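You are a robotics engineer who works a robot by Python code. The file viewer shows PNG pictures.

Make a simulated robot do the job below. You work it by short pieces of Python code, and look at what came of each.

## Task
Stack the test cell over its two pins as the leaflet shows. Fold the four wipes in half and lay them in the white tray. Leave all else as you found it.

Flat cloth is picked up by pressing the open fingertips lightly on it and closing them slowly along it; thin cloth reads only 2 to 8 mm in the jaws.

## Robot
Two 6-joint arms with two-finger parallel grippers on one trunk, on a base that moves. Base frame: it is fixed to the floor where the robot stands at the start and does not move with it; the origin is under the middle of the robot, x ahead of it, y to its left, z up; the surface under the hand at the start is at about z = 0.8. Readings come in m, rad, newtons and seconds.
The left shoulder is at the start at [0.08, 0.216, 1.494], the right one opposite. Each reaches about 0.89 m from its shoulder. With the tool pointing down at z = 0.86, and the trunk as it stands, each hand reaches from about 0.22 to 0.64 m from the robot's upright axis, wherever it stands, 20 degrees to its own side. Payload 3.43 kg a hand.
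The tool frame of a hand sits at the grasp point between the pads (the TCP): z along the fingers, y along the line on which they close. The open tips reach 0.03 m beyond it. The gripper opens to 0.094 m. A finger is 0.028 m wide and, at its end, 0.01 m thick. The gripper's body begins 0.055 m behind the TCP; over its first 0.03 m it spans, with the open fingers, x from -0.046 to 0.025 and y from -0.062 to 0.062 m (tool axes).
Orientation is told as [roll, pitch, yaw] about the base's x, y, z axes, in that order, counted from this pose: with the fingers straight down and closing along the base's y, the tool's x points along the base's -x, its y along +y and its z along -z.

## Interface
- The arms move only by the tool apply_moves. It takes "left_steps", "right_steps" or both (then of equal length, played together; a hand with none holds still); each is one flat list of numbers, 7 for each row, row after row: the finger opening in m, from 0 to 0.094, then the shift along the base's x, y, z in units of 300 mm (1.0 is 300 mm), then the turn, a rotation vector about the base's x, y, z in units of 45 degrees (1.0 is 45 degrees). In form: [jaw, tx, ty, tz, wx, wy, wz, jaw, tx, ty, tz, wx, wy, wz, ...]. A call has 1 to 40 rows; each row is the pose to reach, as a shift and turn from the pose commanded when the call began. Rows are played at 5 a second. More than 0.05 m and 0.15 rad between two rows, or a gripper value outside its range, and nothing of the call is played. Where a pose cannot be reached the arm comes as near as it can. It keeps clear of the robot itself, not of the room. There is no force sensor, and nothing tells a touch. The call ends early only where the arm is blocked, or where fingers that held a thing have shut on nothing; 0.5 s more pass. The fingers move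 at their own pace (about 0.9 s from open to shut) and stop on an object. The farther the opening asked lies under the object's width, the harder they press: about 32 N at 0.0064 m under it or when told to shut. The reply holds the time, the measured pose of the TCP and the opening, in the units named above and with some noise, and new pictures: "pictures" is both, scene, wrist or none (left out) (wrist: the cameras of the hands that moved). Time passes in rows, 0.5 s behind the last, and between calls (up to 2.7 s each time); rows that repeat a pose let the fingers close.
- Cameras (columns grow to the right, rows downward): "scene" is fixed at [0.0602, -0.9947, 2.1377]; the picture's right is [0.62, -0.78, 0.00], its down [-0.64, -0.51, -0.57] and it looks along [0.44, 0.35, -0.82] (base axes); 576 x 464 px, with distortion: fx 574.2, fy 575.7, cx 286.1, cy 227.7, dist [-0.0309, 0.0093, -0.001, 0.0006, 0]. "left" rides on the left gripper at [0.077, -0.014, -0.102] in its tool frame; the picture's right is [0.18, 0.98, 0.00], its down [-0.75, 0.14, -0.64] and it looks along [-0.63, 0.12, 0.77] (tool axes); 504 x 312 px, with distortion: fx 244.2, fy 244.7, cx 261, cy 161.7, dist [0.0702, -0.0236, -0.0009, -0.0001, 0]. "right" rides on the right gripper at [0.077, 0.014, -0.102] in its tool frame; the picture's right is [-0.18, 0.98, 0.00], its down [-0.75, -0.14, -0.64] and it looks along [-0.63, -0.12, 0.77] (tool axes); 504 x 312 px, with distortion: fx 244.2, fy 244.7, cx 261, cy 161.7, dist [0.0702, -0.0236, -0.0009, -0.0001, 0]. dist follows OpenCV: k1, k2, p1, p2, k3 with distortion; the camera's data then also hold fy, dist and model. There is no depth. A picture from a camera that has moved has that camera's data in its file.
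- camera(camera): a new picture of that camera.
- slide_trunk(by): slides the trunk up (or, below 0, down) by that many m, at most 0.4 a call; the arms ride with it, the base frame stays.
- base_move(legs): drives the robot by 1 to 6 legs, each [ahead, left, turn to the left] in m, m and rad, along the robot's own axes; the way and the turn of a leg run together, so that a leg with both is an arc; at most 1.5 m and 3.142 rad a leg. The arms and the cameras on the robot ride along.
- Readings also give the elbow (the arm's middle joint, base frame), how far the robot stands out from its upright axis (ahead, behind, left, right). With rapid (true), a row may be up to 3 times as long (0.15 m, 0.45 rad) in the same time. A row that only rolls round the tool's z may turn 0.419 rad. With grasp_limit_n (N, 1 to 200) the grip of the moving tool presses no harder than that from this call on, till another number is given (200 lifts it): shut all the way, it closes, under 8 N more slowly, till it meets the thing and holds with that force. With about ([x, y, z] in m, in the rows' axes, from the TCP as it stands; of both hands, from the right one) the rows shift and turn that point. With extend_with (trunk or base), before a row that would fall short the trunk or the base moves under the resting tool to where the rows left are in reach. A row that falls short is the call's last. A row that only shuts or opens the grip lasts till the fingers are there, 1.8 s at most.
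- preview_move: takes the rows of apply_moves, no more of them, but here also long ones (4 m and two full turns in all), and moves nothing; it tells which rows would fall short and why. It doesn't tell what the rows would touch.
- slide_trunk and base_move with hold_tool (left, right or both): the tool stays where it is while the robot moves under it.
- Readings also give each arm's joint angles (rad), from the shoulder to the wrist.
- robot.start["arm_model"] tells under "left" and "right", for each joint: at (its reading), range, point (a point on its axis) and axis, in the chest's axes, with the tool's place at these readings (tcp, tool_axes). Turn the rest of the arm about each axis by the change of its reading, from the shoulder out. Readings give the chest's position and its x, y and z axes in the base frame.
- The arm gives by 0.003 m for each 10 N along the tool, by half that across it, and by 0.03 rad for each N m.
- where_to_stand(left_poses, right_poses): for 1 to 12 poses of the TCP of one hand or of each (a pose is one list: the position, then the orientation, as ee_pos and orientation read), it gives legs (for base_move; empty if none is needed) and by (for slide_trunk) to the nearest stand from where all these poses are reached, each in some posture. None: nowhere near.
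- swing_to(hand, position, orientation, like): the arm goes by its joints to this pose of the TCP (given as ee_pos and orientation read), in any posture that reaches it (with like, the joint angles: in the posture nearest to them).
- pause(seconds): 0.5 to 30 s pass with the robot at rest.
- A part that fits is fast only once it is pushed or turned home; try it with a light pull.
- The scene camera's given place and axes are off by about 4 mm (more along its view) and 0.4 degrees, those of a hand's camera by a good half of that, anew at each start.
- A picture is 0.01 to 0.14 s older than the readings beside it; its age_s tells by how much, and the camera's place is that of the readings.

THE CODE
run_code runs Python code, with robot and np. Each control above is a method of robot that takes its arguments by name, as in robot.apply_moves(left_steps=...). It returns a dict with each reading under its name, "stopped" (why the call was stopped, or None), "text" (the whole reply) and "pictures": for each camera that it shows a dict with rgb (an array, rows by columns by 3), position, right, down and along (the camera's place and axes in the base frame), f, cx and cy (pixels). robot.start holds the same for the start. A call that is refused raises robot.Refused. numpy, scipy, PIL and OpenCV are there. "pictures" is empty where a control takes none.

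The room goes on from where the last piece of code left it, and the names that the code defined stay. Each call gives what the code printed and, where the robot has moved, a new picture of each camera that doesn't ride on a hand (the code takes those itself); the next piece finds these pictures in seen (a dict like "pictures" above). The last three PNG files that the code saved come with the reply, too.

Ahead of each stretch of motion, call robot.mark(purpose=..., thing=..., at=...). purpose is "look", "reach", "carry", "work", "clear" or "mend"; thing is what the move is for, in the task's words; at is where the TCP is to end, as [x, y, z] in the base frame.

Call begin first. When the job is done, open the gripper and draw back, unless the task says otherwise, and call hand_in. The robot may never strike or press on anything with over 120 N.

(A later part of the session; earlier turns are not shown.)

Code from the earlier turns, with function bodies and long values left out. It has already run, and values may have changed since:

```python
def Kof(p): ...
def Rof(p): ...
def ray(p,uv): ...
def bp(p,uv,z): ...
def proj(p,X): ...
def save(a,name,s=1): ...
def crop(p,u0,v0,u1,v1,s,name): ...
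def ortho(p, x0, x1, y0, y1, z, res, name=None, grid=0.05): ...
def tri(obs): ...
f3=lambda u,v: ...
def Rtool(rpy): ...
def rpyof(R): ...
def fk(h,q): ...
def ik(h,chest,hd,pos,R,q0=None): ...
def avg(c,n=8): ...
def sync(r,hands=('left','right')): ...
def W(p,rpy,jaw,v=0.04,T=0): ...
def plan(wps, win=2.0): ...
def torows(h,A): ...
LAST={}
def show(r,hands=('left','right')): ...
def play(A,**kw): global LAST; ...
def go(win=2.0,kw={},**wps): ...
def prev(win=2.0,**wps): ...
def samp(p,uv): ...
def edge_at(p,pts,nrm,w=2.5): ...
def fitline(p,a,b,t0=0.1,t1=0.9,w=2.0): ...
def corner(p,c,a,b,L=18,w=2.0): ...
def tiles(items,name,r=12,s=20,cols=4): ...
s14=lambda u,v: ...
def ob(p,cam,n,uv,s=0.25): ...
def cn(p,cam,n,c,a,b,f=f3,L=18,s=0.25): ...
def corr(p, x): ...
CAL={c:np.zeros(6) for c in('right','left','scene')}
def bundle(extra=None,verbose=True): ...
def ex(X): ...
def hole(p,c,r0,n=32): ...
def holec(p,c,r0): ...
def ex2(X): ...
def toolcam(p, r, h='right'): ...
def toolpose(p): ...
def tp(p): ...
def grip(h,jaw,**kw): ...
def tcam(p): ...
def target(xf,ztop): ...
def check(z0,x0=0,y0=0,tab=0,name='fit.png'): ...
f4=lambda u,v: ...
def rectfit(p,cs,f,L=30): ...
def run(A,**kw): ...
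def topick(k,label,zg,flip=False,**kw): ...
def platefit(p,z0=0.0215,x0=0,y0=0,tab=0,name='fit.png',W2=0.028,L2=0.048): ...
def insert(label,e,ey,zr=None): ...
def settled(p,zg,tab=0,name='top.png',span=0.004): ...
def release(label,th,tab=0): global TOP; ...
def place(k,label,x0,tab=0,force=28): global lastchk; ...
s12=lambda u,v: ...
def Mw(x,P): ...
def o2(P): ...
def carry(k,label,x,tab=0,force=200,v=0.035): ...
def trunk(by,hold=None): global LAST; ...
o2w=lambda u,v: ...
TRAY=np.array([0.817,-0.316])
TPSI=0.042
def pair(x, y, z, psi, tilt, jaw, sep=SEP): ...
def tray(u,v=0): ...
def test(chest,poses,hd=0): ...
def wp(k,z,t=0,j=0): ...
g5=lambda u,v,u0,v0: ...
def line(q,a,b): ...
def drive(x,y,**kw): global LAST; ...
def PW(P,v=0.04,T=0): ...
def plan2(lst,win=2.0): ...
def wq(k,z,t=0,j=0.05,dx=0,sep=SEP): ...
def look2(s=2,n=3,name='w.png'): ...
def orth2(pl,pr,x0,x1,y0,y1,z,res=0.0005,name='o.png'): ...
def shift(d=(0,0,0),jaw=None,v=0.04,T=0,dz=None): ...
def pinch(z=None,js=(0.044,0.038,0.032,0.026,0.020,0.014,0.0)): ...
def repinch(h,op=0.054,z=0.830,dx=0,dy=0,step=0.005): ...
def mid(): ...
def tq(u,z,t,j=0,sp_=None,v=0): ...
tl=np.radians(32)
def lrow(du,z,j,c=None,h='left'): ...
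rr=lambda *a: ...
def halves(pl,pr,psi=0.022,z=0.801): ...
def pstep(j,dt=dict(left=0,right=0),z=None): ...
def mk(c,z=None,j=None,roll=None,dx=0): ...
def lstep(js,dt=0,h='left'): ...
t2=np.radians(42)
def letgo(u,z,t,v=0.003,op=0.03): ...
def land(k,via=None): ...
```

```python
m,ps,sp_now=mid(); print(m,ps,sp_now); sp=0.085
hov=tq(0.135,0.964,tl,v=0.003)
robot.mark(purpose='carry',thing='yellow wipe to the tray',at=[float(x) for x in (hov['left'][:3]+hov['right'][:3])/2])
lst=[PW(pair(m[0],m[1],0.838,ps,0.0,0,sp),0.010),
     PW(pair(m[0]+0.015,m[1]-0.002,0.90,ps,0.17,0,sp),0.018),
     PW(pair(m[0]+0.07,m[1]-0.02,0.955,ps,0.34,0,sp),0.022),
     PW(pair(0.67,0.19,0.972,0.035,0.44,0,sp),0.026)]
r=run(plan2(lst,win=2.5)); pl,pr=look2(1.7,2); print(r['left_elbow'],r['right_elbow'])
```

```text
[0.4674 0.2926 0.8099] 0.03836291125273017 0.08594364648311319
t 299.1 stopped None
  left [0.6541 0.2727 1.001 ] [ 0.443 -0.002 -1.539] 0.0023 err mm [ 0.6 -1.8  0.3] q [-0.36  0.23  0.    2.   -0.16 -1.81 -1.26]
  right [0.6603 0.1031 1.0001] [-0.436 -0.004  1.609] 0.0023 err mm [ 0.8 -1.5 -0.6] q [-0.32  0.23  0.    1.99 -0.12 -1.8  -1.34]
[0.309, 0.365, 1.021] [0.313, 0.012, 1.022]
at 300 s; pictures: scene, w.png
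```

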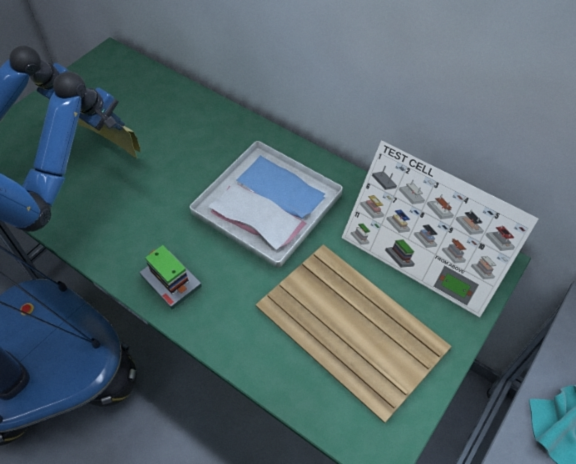

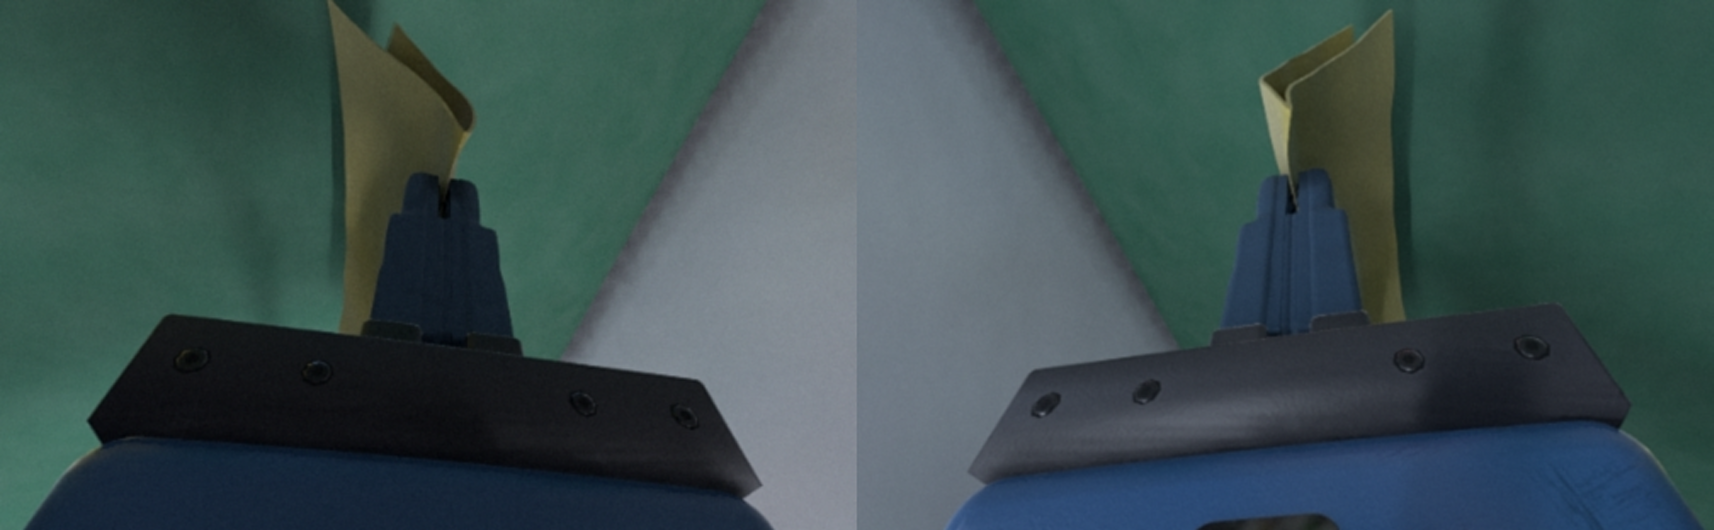

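```python
r=drive(0.19,-0.15); print(mid(), r['right_elbow'], r['left_opening'], r['right_opening'])
if r['stopped'] is None and min(r['left_opening'],r['right_opening'])>0.001:
    r=run(plan2([PW(pair(0.87,-0.25,0.970,0.04,0.51,0,sp),0.028),PW(hov,0.022)],win=2.5))
    pl,pr=look2(1.7,2); ps_=avg('scene',3); save(ps_['rgb'][110:270,190:370],'s.png',6)
```

```text
t 302.2 stopped None
  left [ 0.7263 -0.0641  1.0004] [ 0.442  0.004 -1.539] 0.0023 err mm [0. 0. 0.] q [-0.36  0.23  0.    2.   -0.17 -1.81 -1.26]
  right [ 0.7326 -0.234   0.9992] [-0.436 -0.007  1.609] 0.0023 err mm [0. 0. 0.] q [-0.32  0.23  0.    1.99 -0.12 -1.8  -1.34]
[0.1917, -0.1485, 1.3659] [0.1904, -0.1388, 0.003] None []
(array([ 0.7429, -0.1484,  0.9711]), np.float64(0.03604614195746736), np.float64(0.0849242332494701)) [0.385, -0.322, 1.022] 0.0023 0.0023
t 306.1 stopped None
  left [ 0.9307 -0.2197  0.9908] [ 0.56  -0.004 -1.529] 0.0023 err mm [-0.7  3.4 -0.1] q [-0.5   0.9   0.    0.78 -0.29 -1.19 -0.99]
  right [ 0.9377 -0.3903  0.992 ] [-0.558  0.     1.616] 0.0023 err mm [-0.8  2.7  1.1] q [ 0.07  0.64  0.    1.26  0.06 -1.35 -1.68]
at 307 s; pictures: scene, w.png, s.png
```

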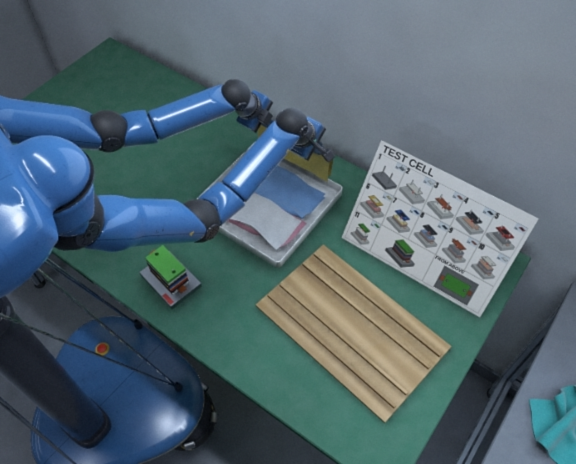

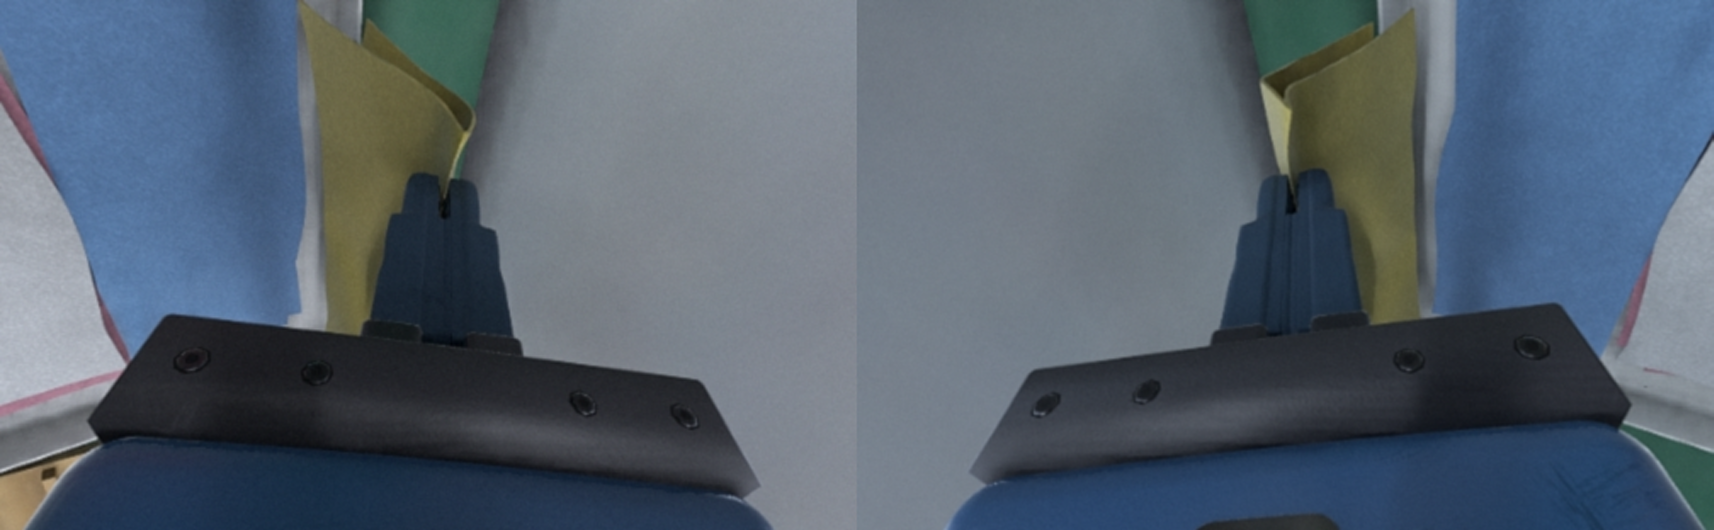

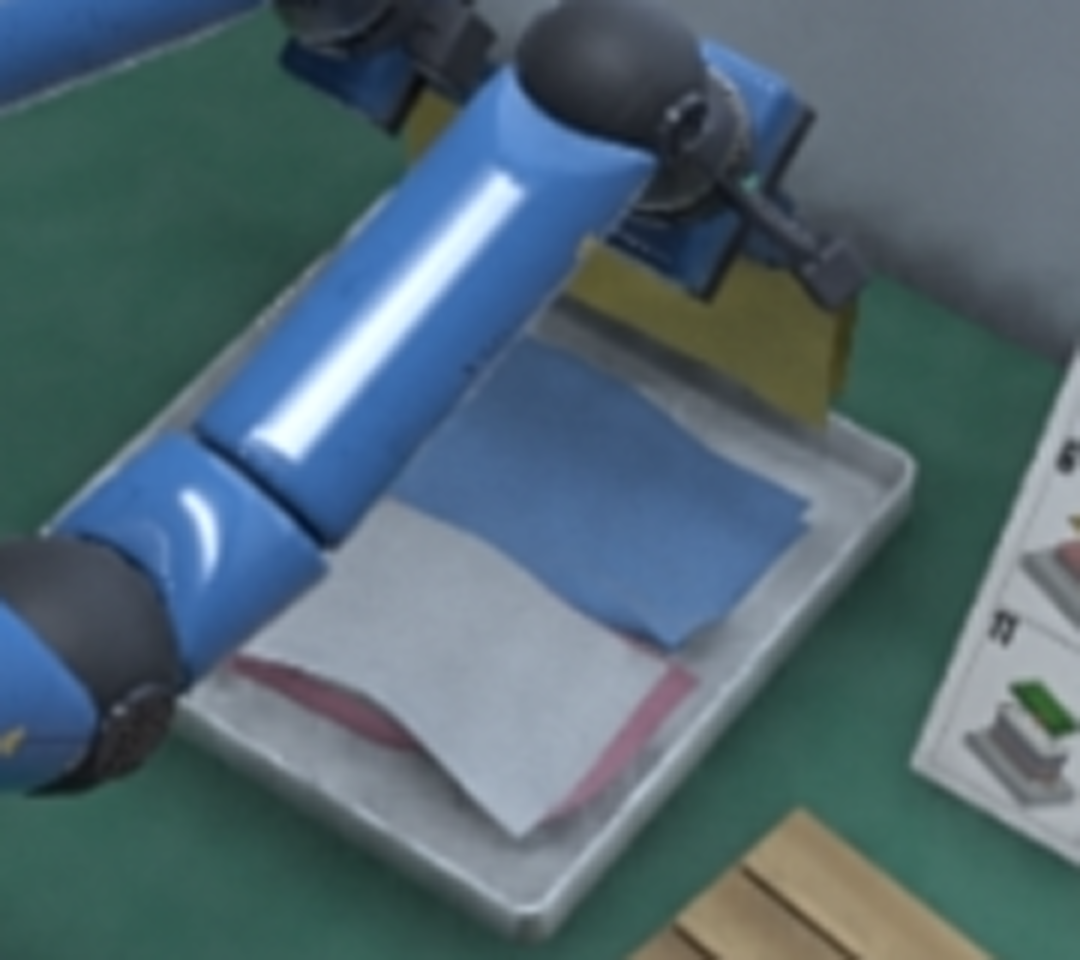

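```python
qs=corr(ps_,CAL['scene']); qr=corr(pr,CAL['right']); ql=corr(pl,CAL['left'])
def uvq(X): d=X[:2]-np.array(TRAY); return round(float(d@[np.cos(TPSI),np.sin(TPSI)]),4),round(float(d@[-np.sin(TPSI),np.cos(TPSI)]),4)
for a,b in(((190+823/6-0.4,110+428/6-0.4),((1414-857)/1.7-.2,8/1.7)),((190+846/6-0.4,110+392/6-0.4),((1372-857)/1.7-.2,23/1.7))):
    X,e=tri([(qs,a),(qr,b)]); print(X.round(4),e,uvq(X))
for b in((299/1.7,0),(367/1.7,20/1.7)):
    X=bp(ql,b,0.853)[0]; print(X.round(4),uvq(X))
# the far rim as the hand cameras see it
for q,b in((ql,(361/1.7,5/1.7)),(qr,((1377-857)/1.7,5/1.7))):
    X=bp(q,b,0.83)[0]; print('rim',X.round(4),uvq(X))
```

```text
[ 0.956  -0.4266  0.8537] [array([-0.02,  0.  ]), array([-0.03, -0.06])] (0.1343, -0.1163)
[ 0.9748 -0.4242  0.8608] [array([-0.54,  0.07]), array([-1.33, -1.56])] (0.1532, -0.1147)
[ 0.9325 -0.1812  0.853 ] (0.1211, 0.1299)
[ 0.9649 -0.1845  0.853 ] (0.1533, 0.1252)
rim [ 0.9719 -0.1826  0.83  ] (0.1603, 0.1268)
rim [ 0.9849 -0.424   0.83  ] (0.1633, -0.1149)
at 307 s; pictures: none, as the robot has not moved
```

```python
e=tq(0.026,0.826,t2,v=0.003)
robot.mark(purpose='work',thing='lay folded yellow wipe in the tray',at=[float(x) for x in (e['left'][:3]+e['right'][:3])/2])
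r=run(plan2([PW(tq(0.131,0.940,tl,v=0.003),0.008),PW(tq(0.129,0.917,tl,v=0.003),0.010),PW(tq(0.076,0.864,0.64,v=0.003),0.013),PW(e,0.013)],win=2.5))
pl,pr=look2(1.7,2)
```

```text
t 311.6 stopped None
  left [ 0.8166 -0.2249  0.8502] [ 0.735 -0.007 -1.529] 0.0023 err mm [-1.5  3.   0.6] q [-0.64  0.46  0.    1.05 -0.53 -0.97 -0.71]
  right [ 0.8244 -0.3944  0.8508] [-0.728  0.005  1.614] 0.0023 err mm [-0.8  3.3  1.2] q [ 0.1   0.17  0.    1.48  0.11 -0.93 -1.75]
at 312 s; pictures: scene, w.png
```

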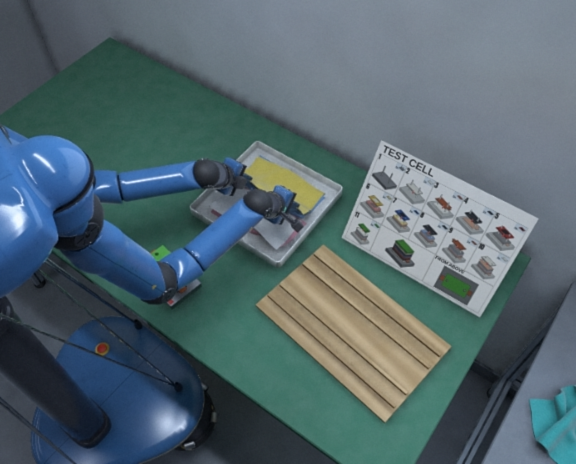

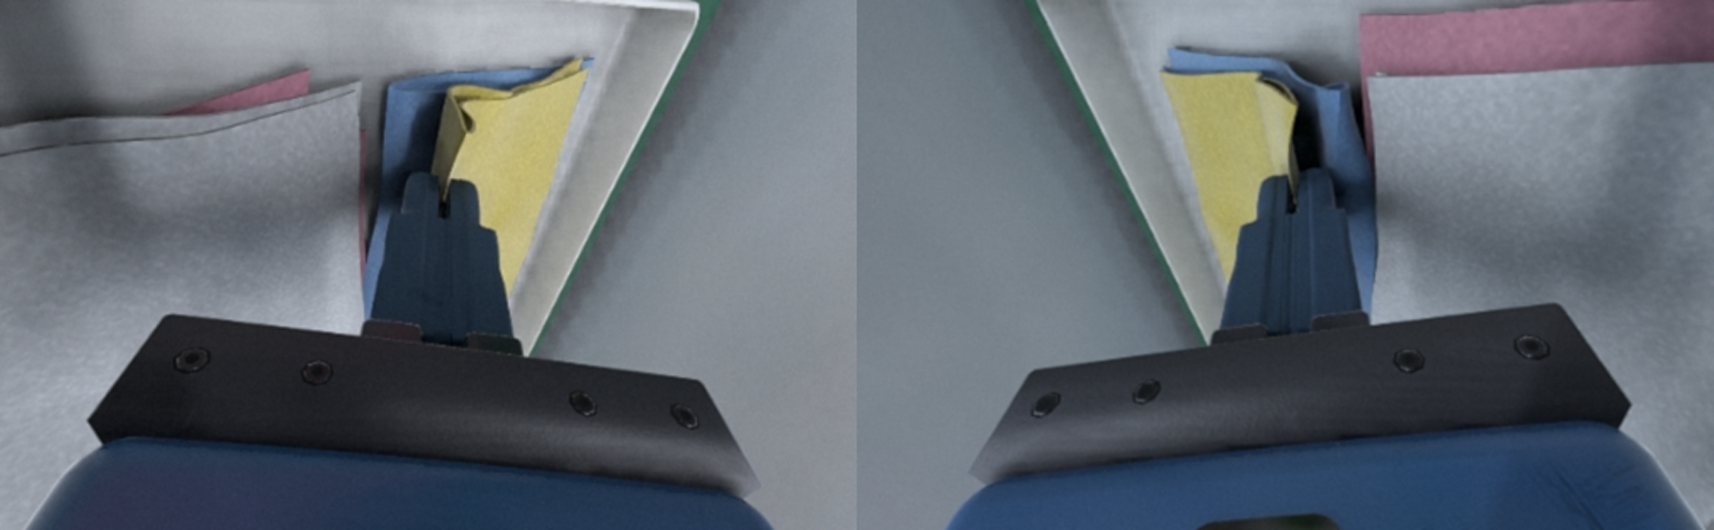

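```python
print(LAST['right_elbow'])
e=tq(-0.02,0.911,t2*0.7,0.05,v=0.003)
robot.mark(purpose='clear',thing='yellow wipe',at=[float(x) for x in (e['left'][:3]+e['right'][:3])/2])
r=letgo(0.020,0.826,t2); print(r['right_elbow'])
pl,pr=look2(1.7,3)
orth2(pl,pr,0.64,1.0,-0.50,-0.13,0.812)
```

```text
[0.37, -0.368, 1.0159]
t 314.4 stopped None
  left [ 0.7766 -0.2265  0.9393] [ 0.513 -0.003 -1.531] 0.0499 err mm [-1.2  3.1  0.7] q [-0.64  0.46  0.    1.42 -0.31 -1.47 -0.92]
  right [ 0.7832 -0.3965  0.9402] [-0.511  0.007  1.615] 0.0502 err mm [-1.7  2.9  1.6] q [ 0.1   0.2   0.    1.8   0.06 -1.5  -1.7 ]
[0.381, -0.37, 1.019]
at 314 s; pictures: scene, w.png, o.png
```

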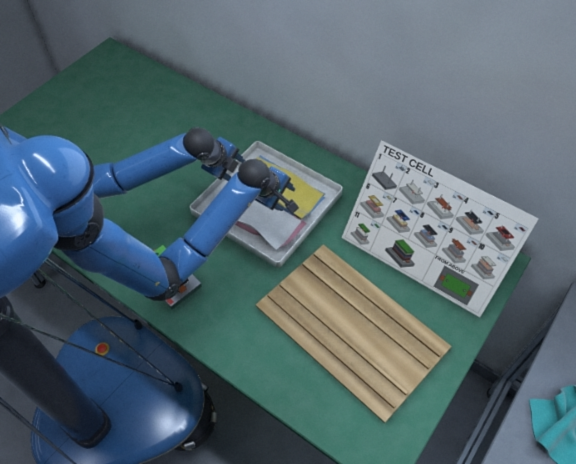

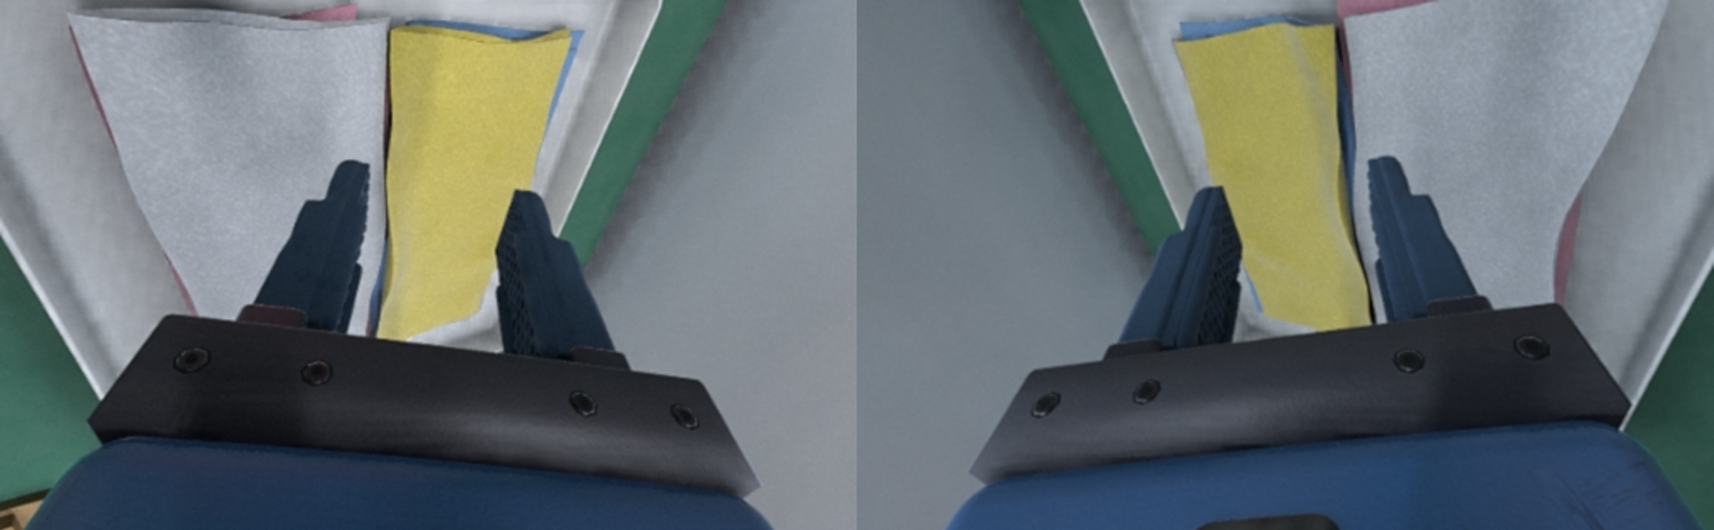

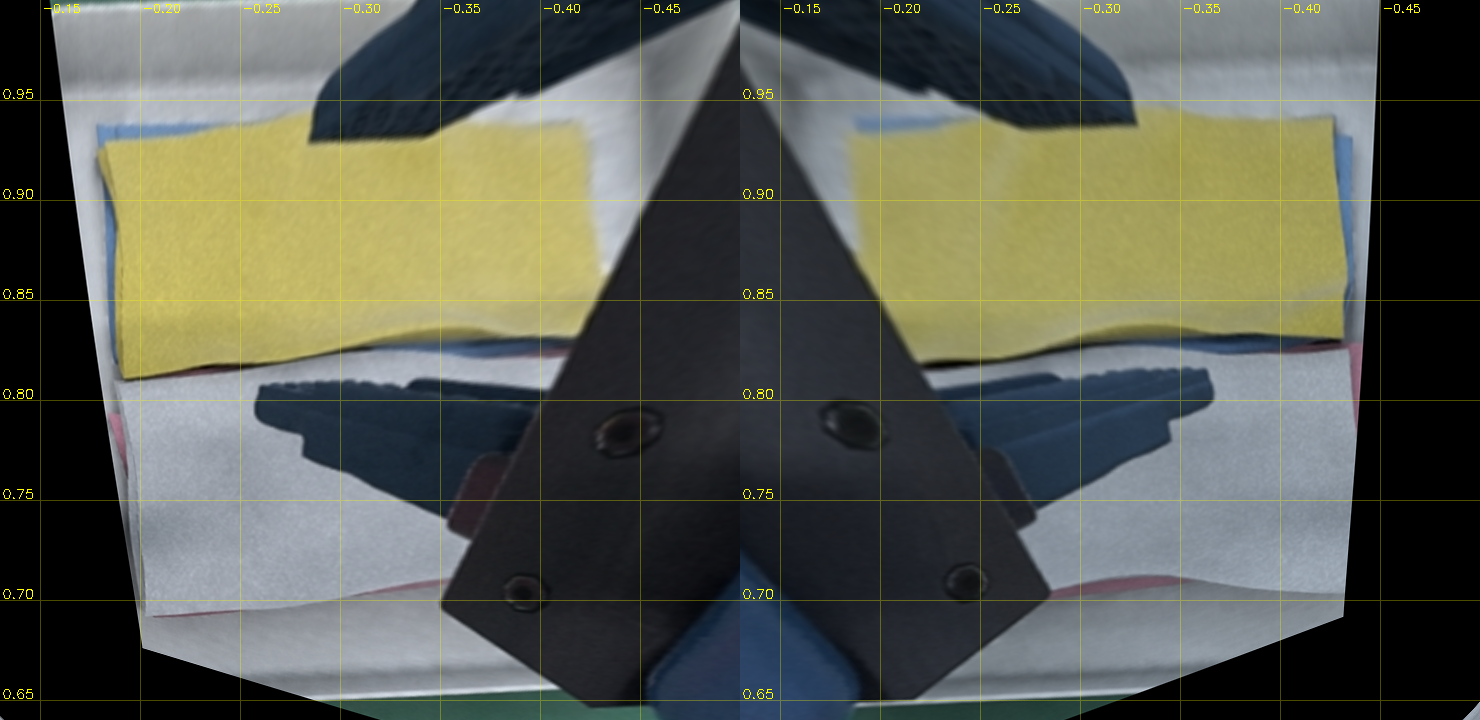

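```python
e=pair(0.68,0.06,1.04,0.04,0.50,0.09,sp)
robot.mark(purpose='clear',thing='tray and test cell',at=[float(x) for x in (e['left'][:3]+e['right'][:3])/2])
r=run(plan2([PW(pair(0.765,-0.24,1.00,0.04,0.51,0.07,sp),0.035),PW(e,0.04)],win=2.5)); print(r['left_elbow'],r['right_elbow'])
ps_=avg('scene',6)
save(ps_['rgb'][125:320,125:360],'s.png',6)
save(ps_['rgb'][135:325,335:545],'l.png',6)
```

```text
t 317.7 stopped None
  left [0.6607 0.1473 1.0663] [ 0.51  -0.005 -1.529] 0.0881 err mm [-0.7  3.  -1.5] q [ 0.24  0.13  0.    2.38  0.11 -2.01 -1.7 ]
  right [ 0.6668 -0.0221  1.0689] [-0.503  0.005  1.609] 0.0884 err mm [-1.4  3.4  1.1] q [-0.84  0.45  0.    1.88 -0.39 -1.95 -0.98]
[0.349, 0.092, 1.011] [0.399, -0.216, 1.056]
at 318 s; pictures: scene, s.png, l.png
```

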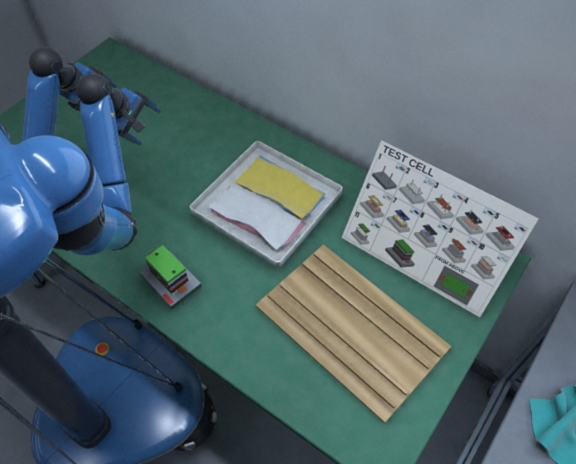

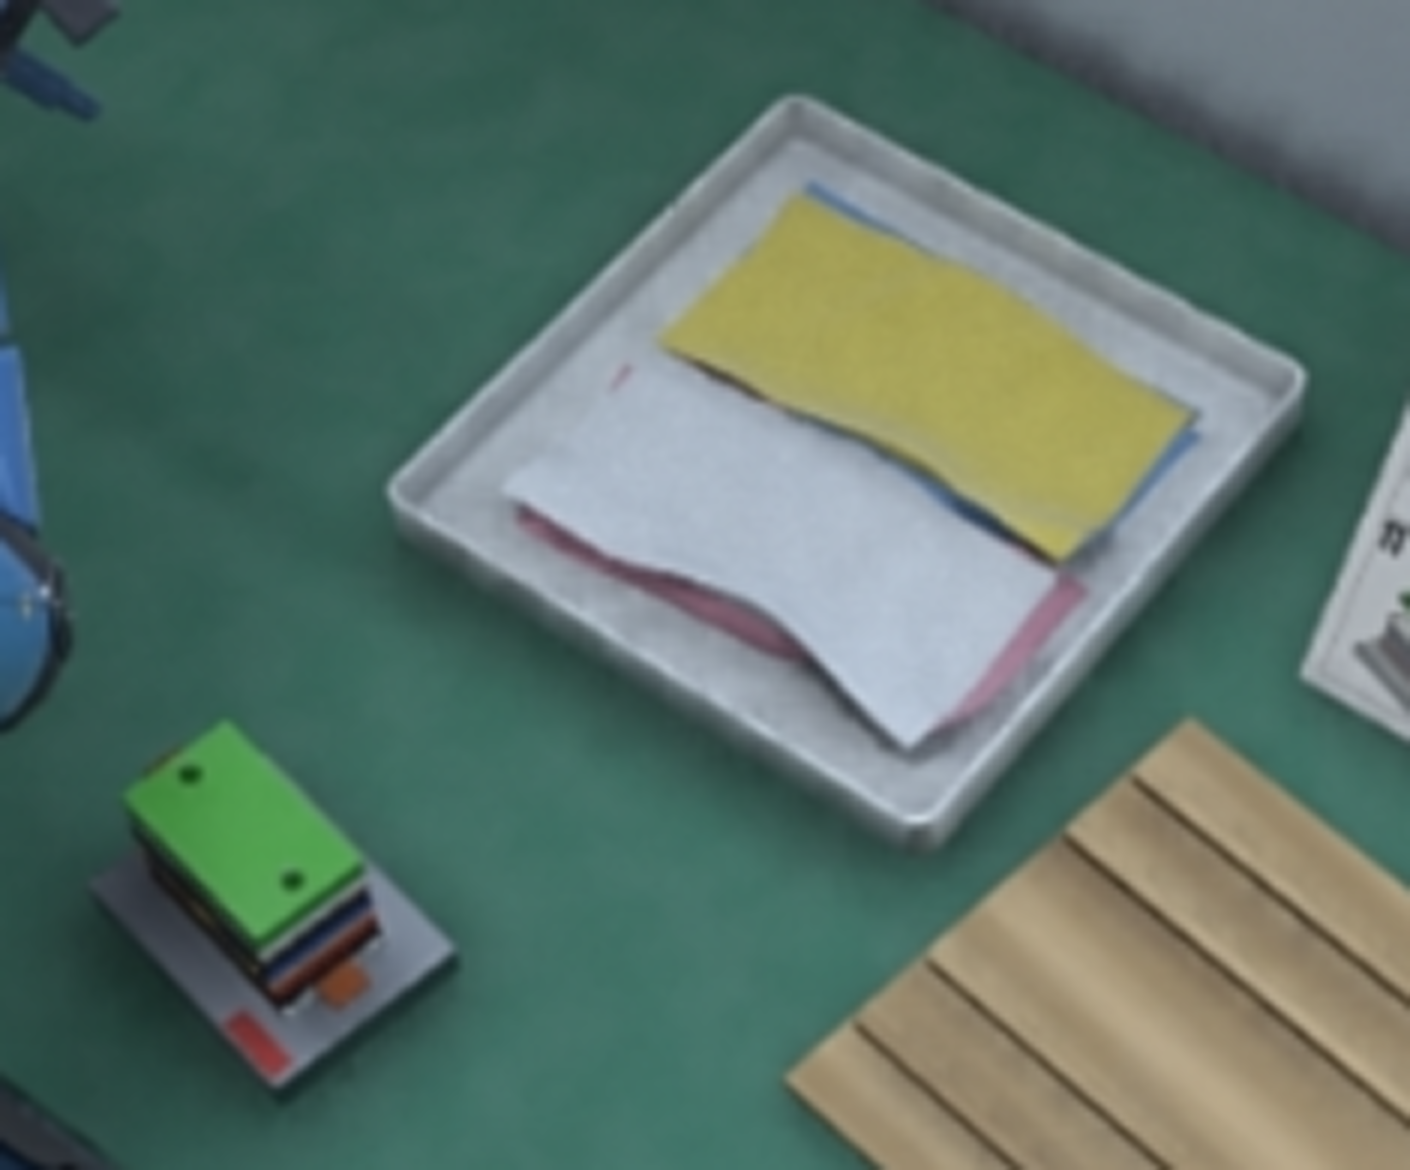

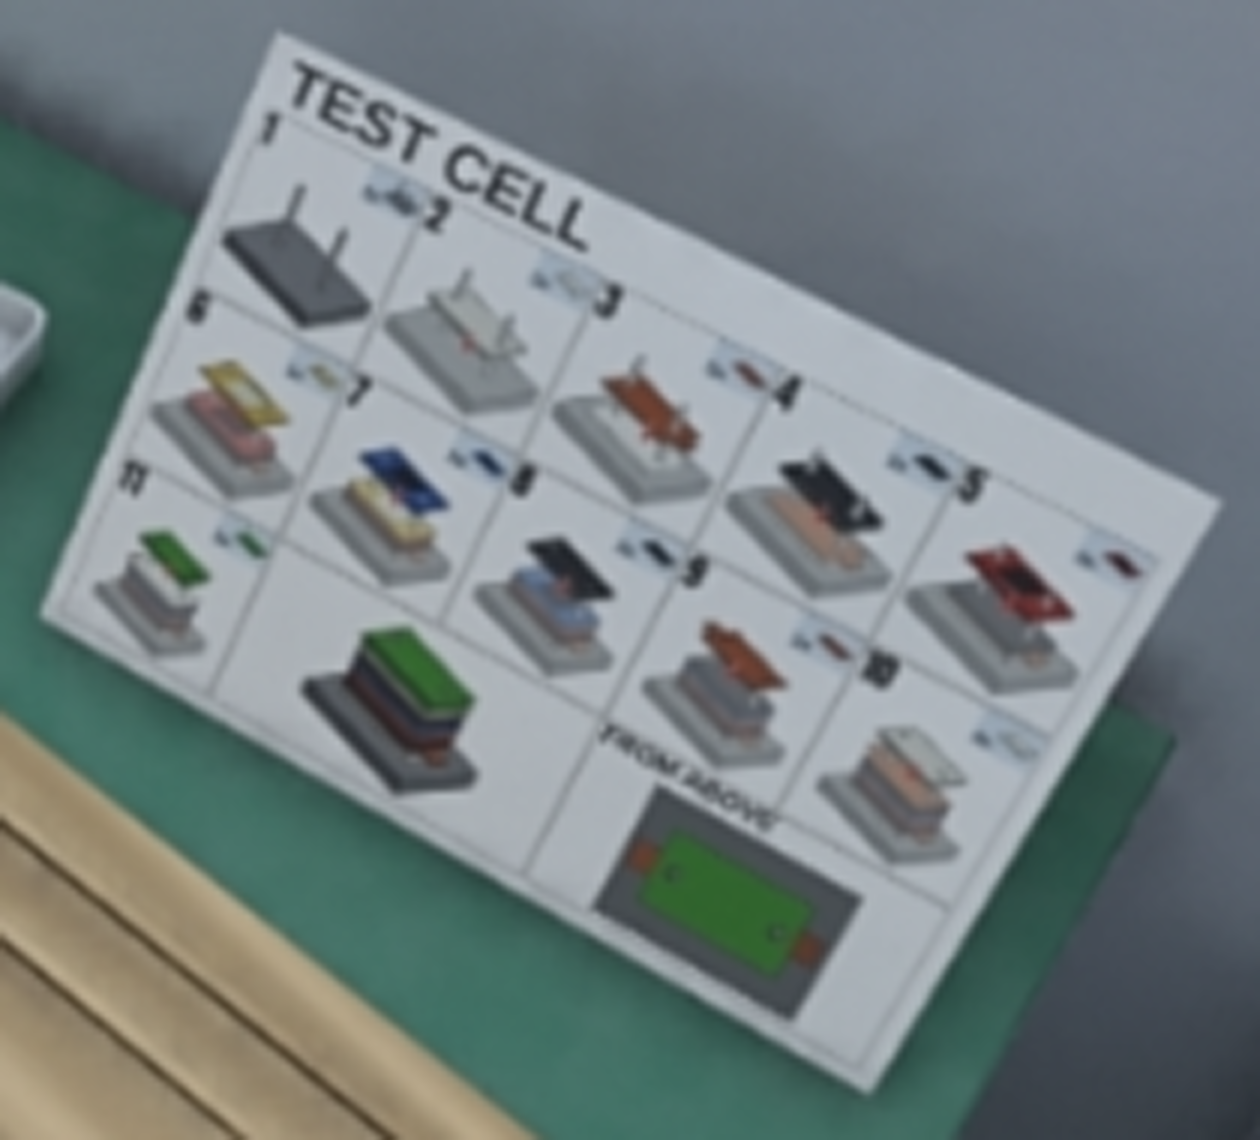

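```python
a=np.array(robot.start['pictures']['scene']['rgb']).astype(float); b=np.array(ps_['rgb']).astype(float)
b2=b*a.mean()/b.mean()
d=np.clip(np.abs(a-b2)*3,0,255)
save(np.hstack([a,b,d]).astype(np.uint8),'d.png',1)
```

```text
at 318 s; pictures: d.png
```

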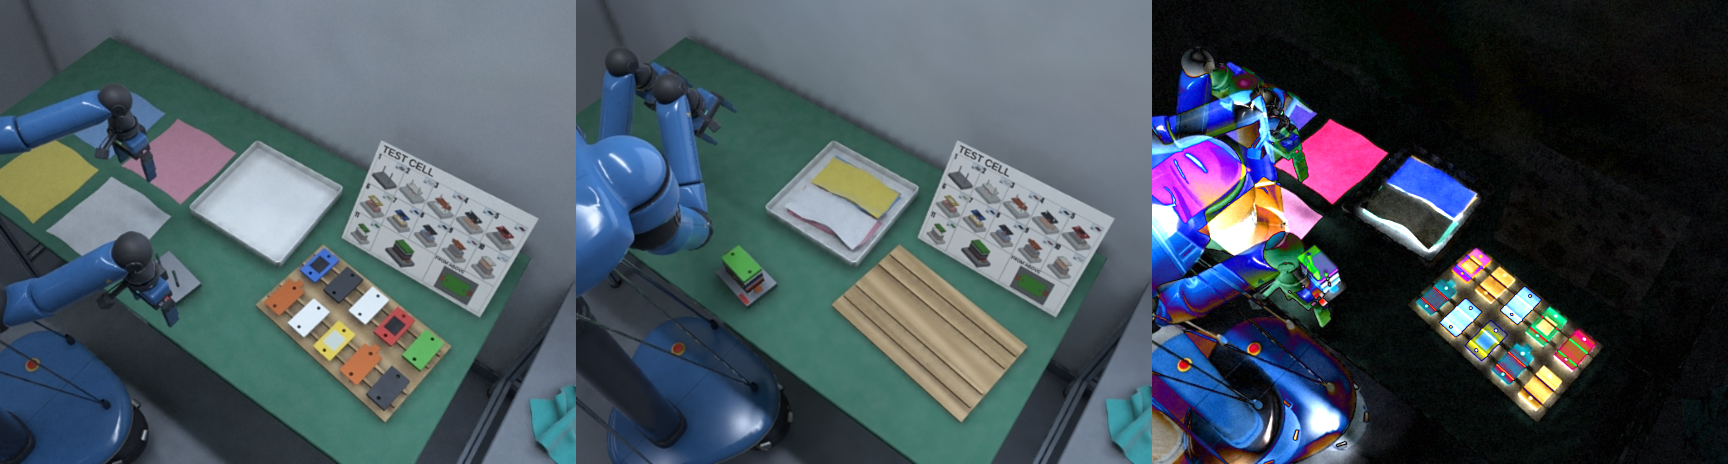

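Request:
hand_in()

```text
Handed in.
```

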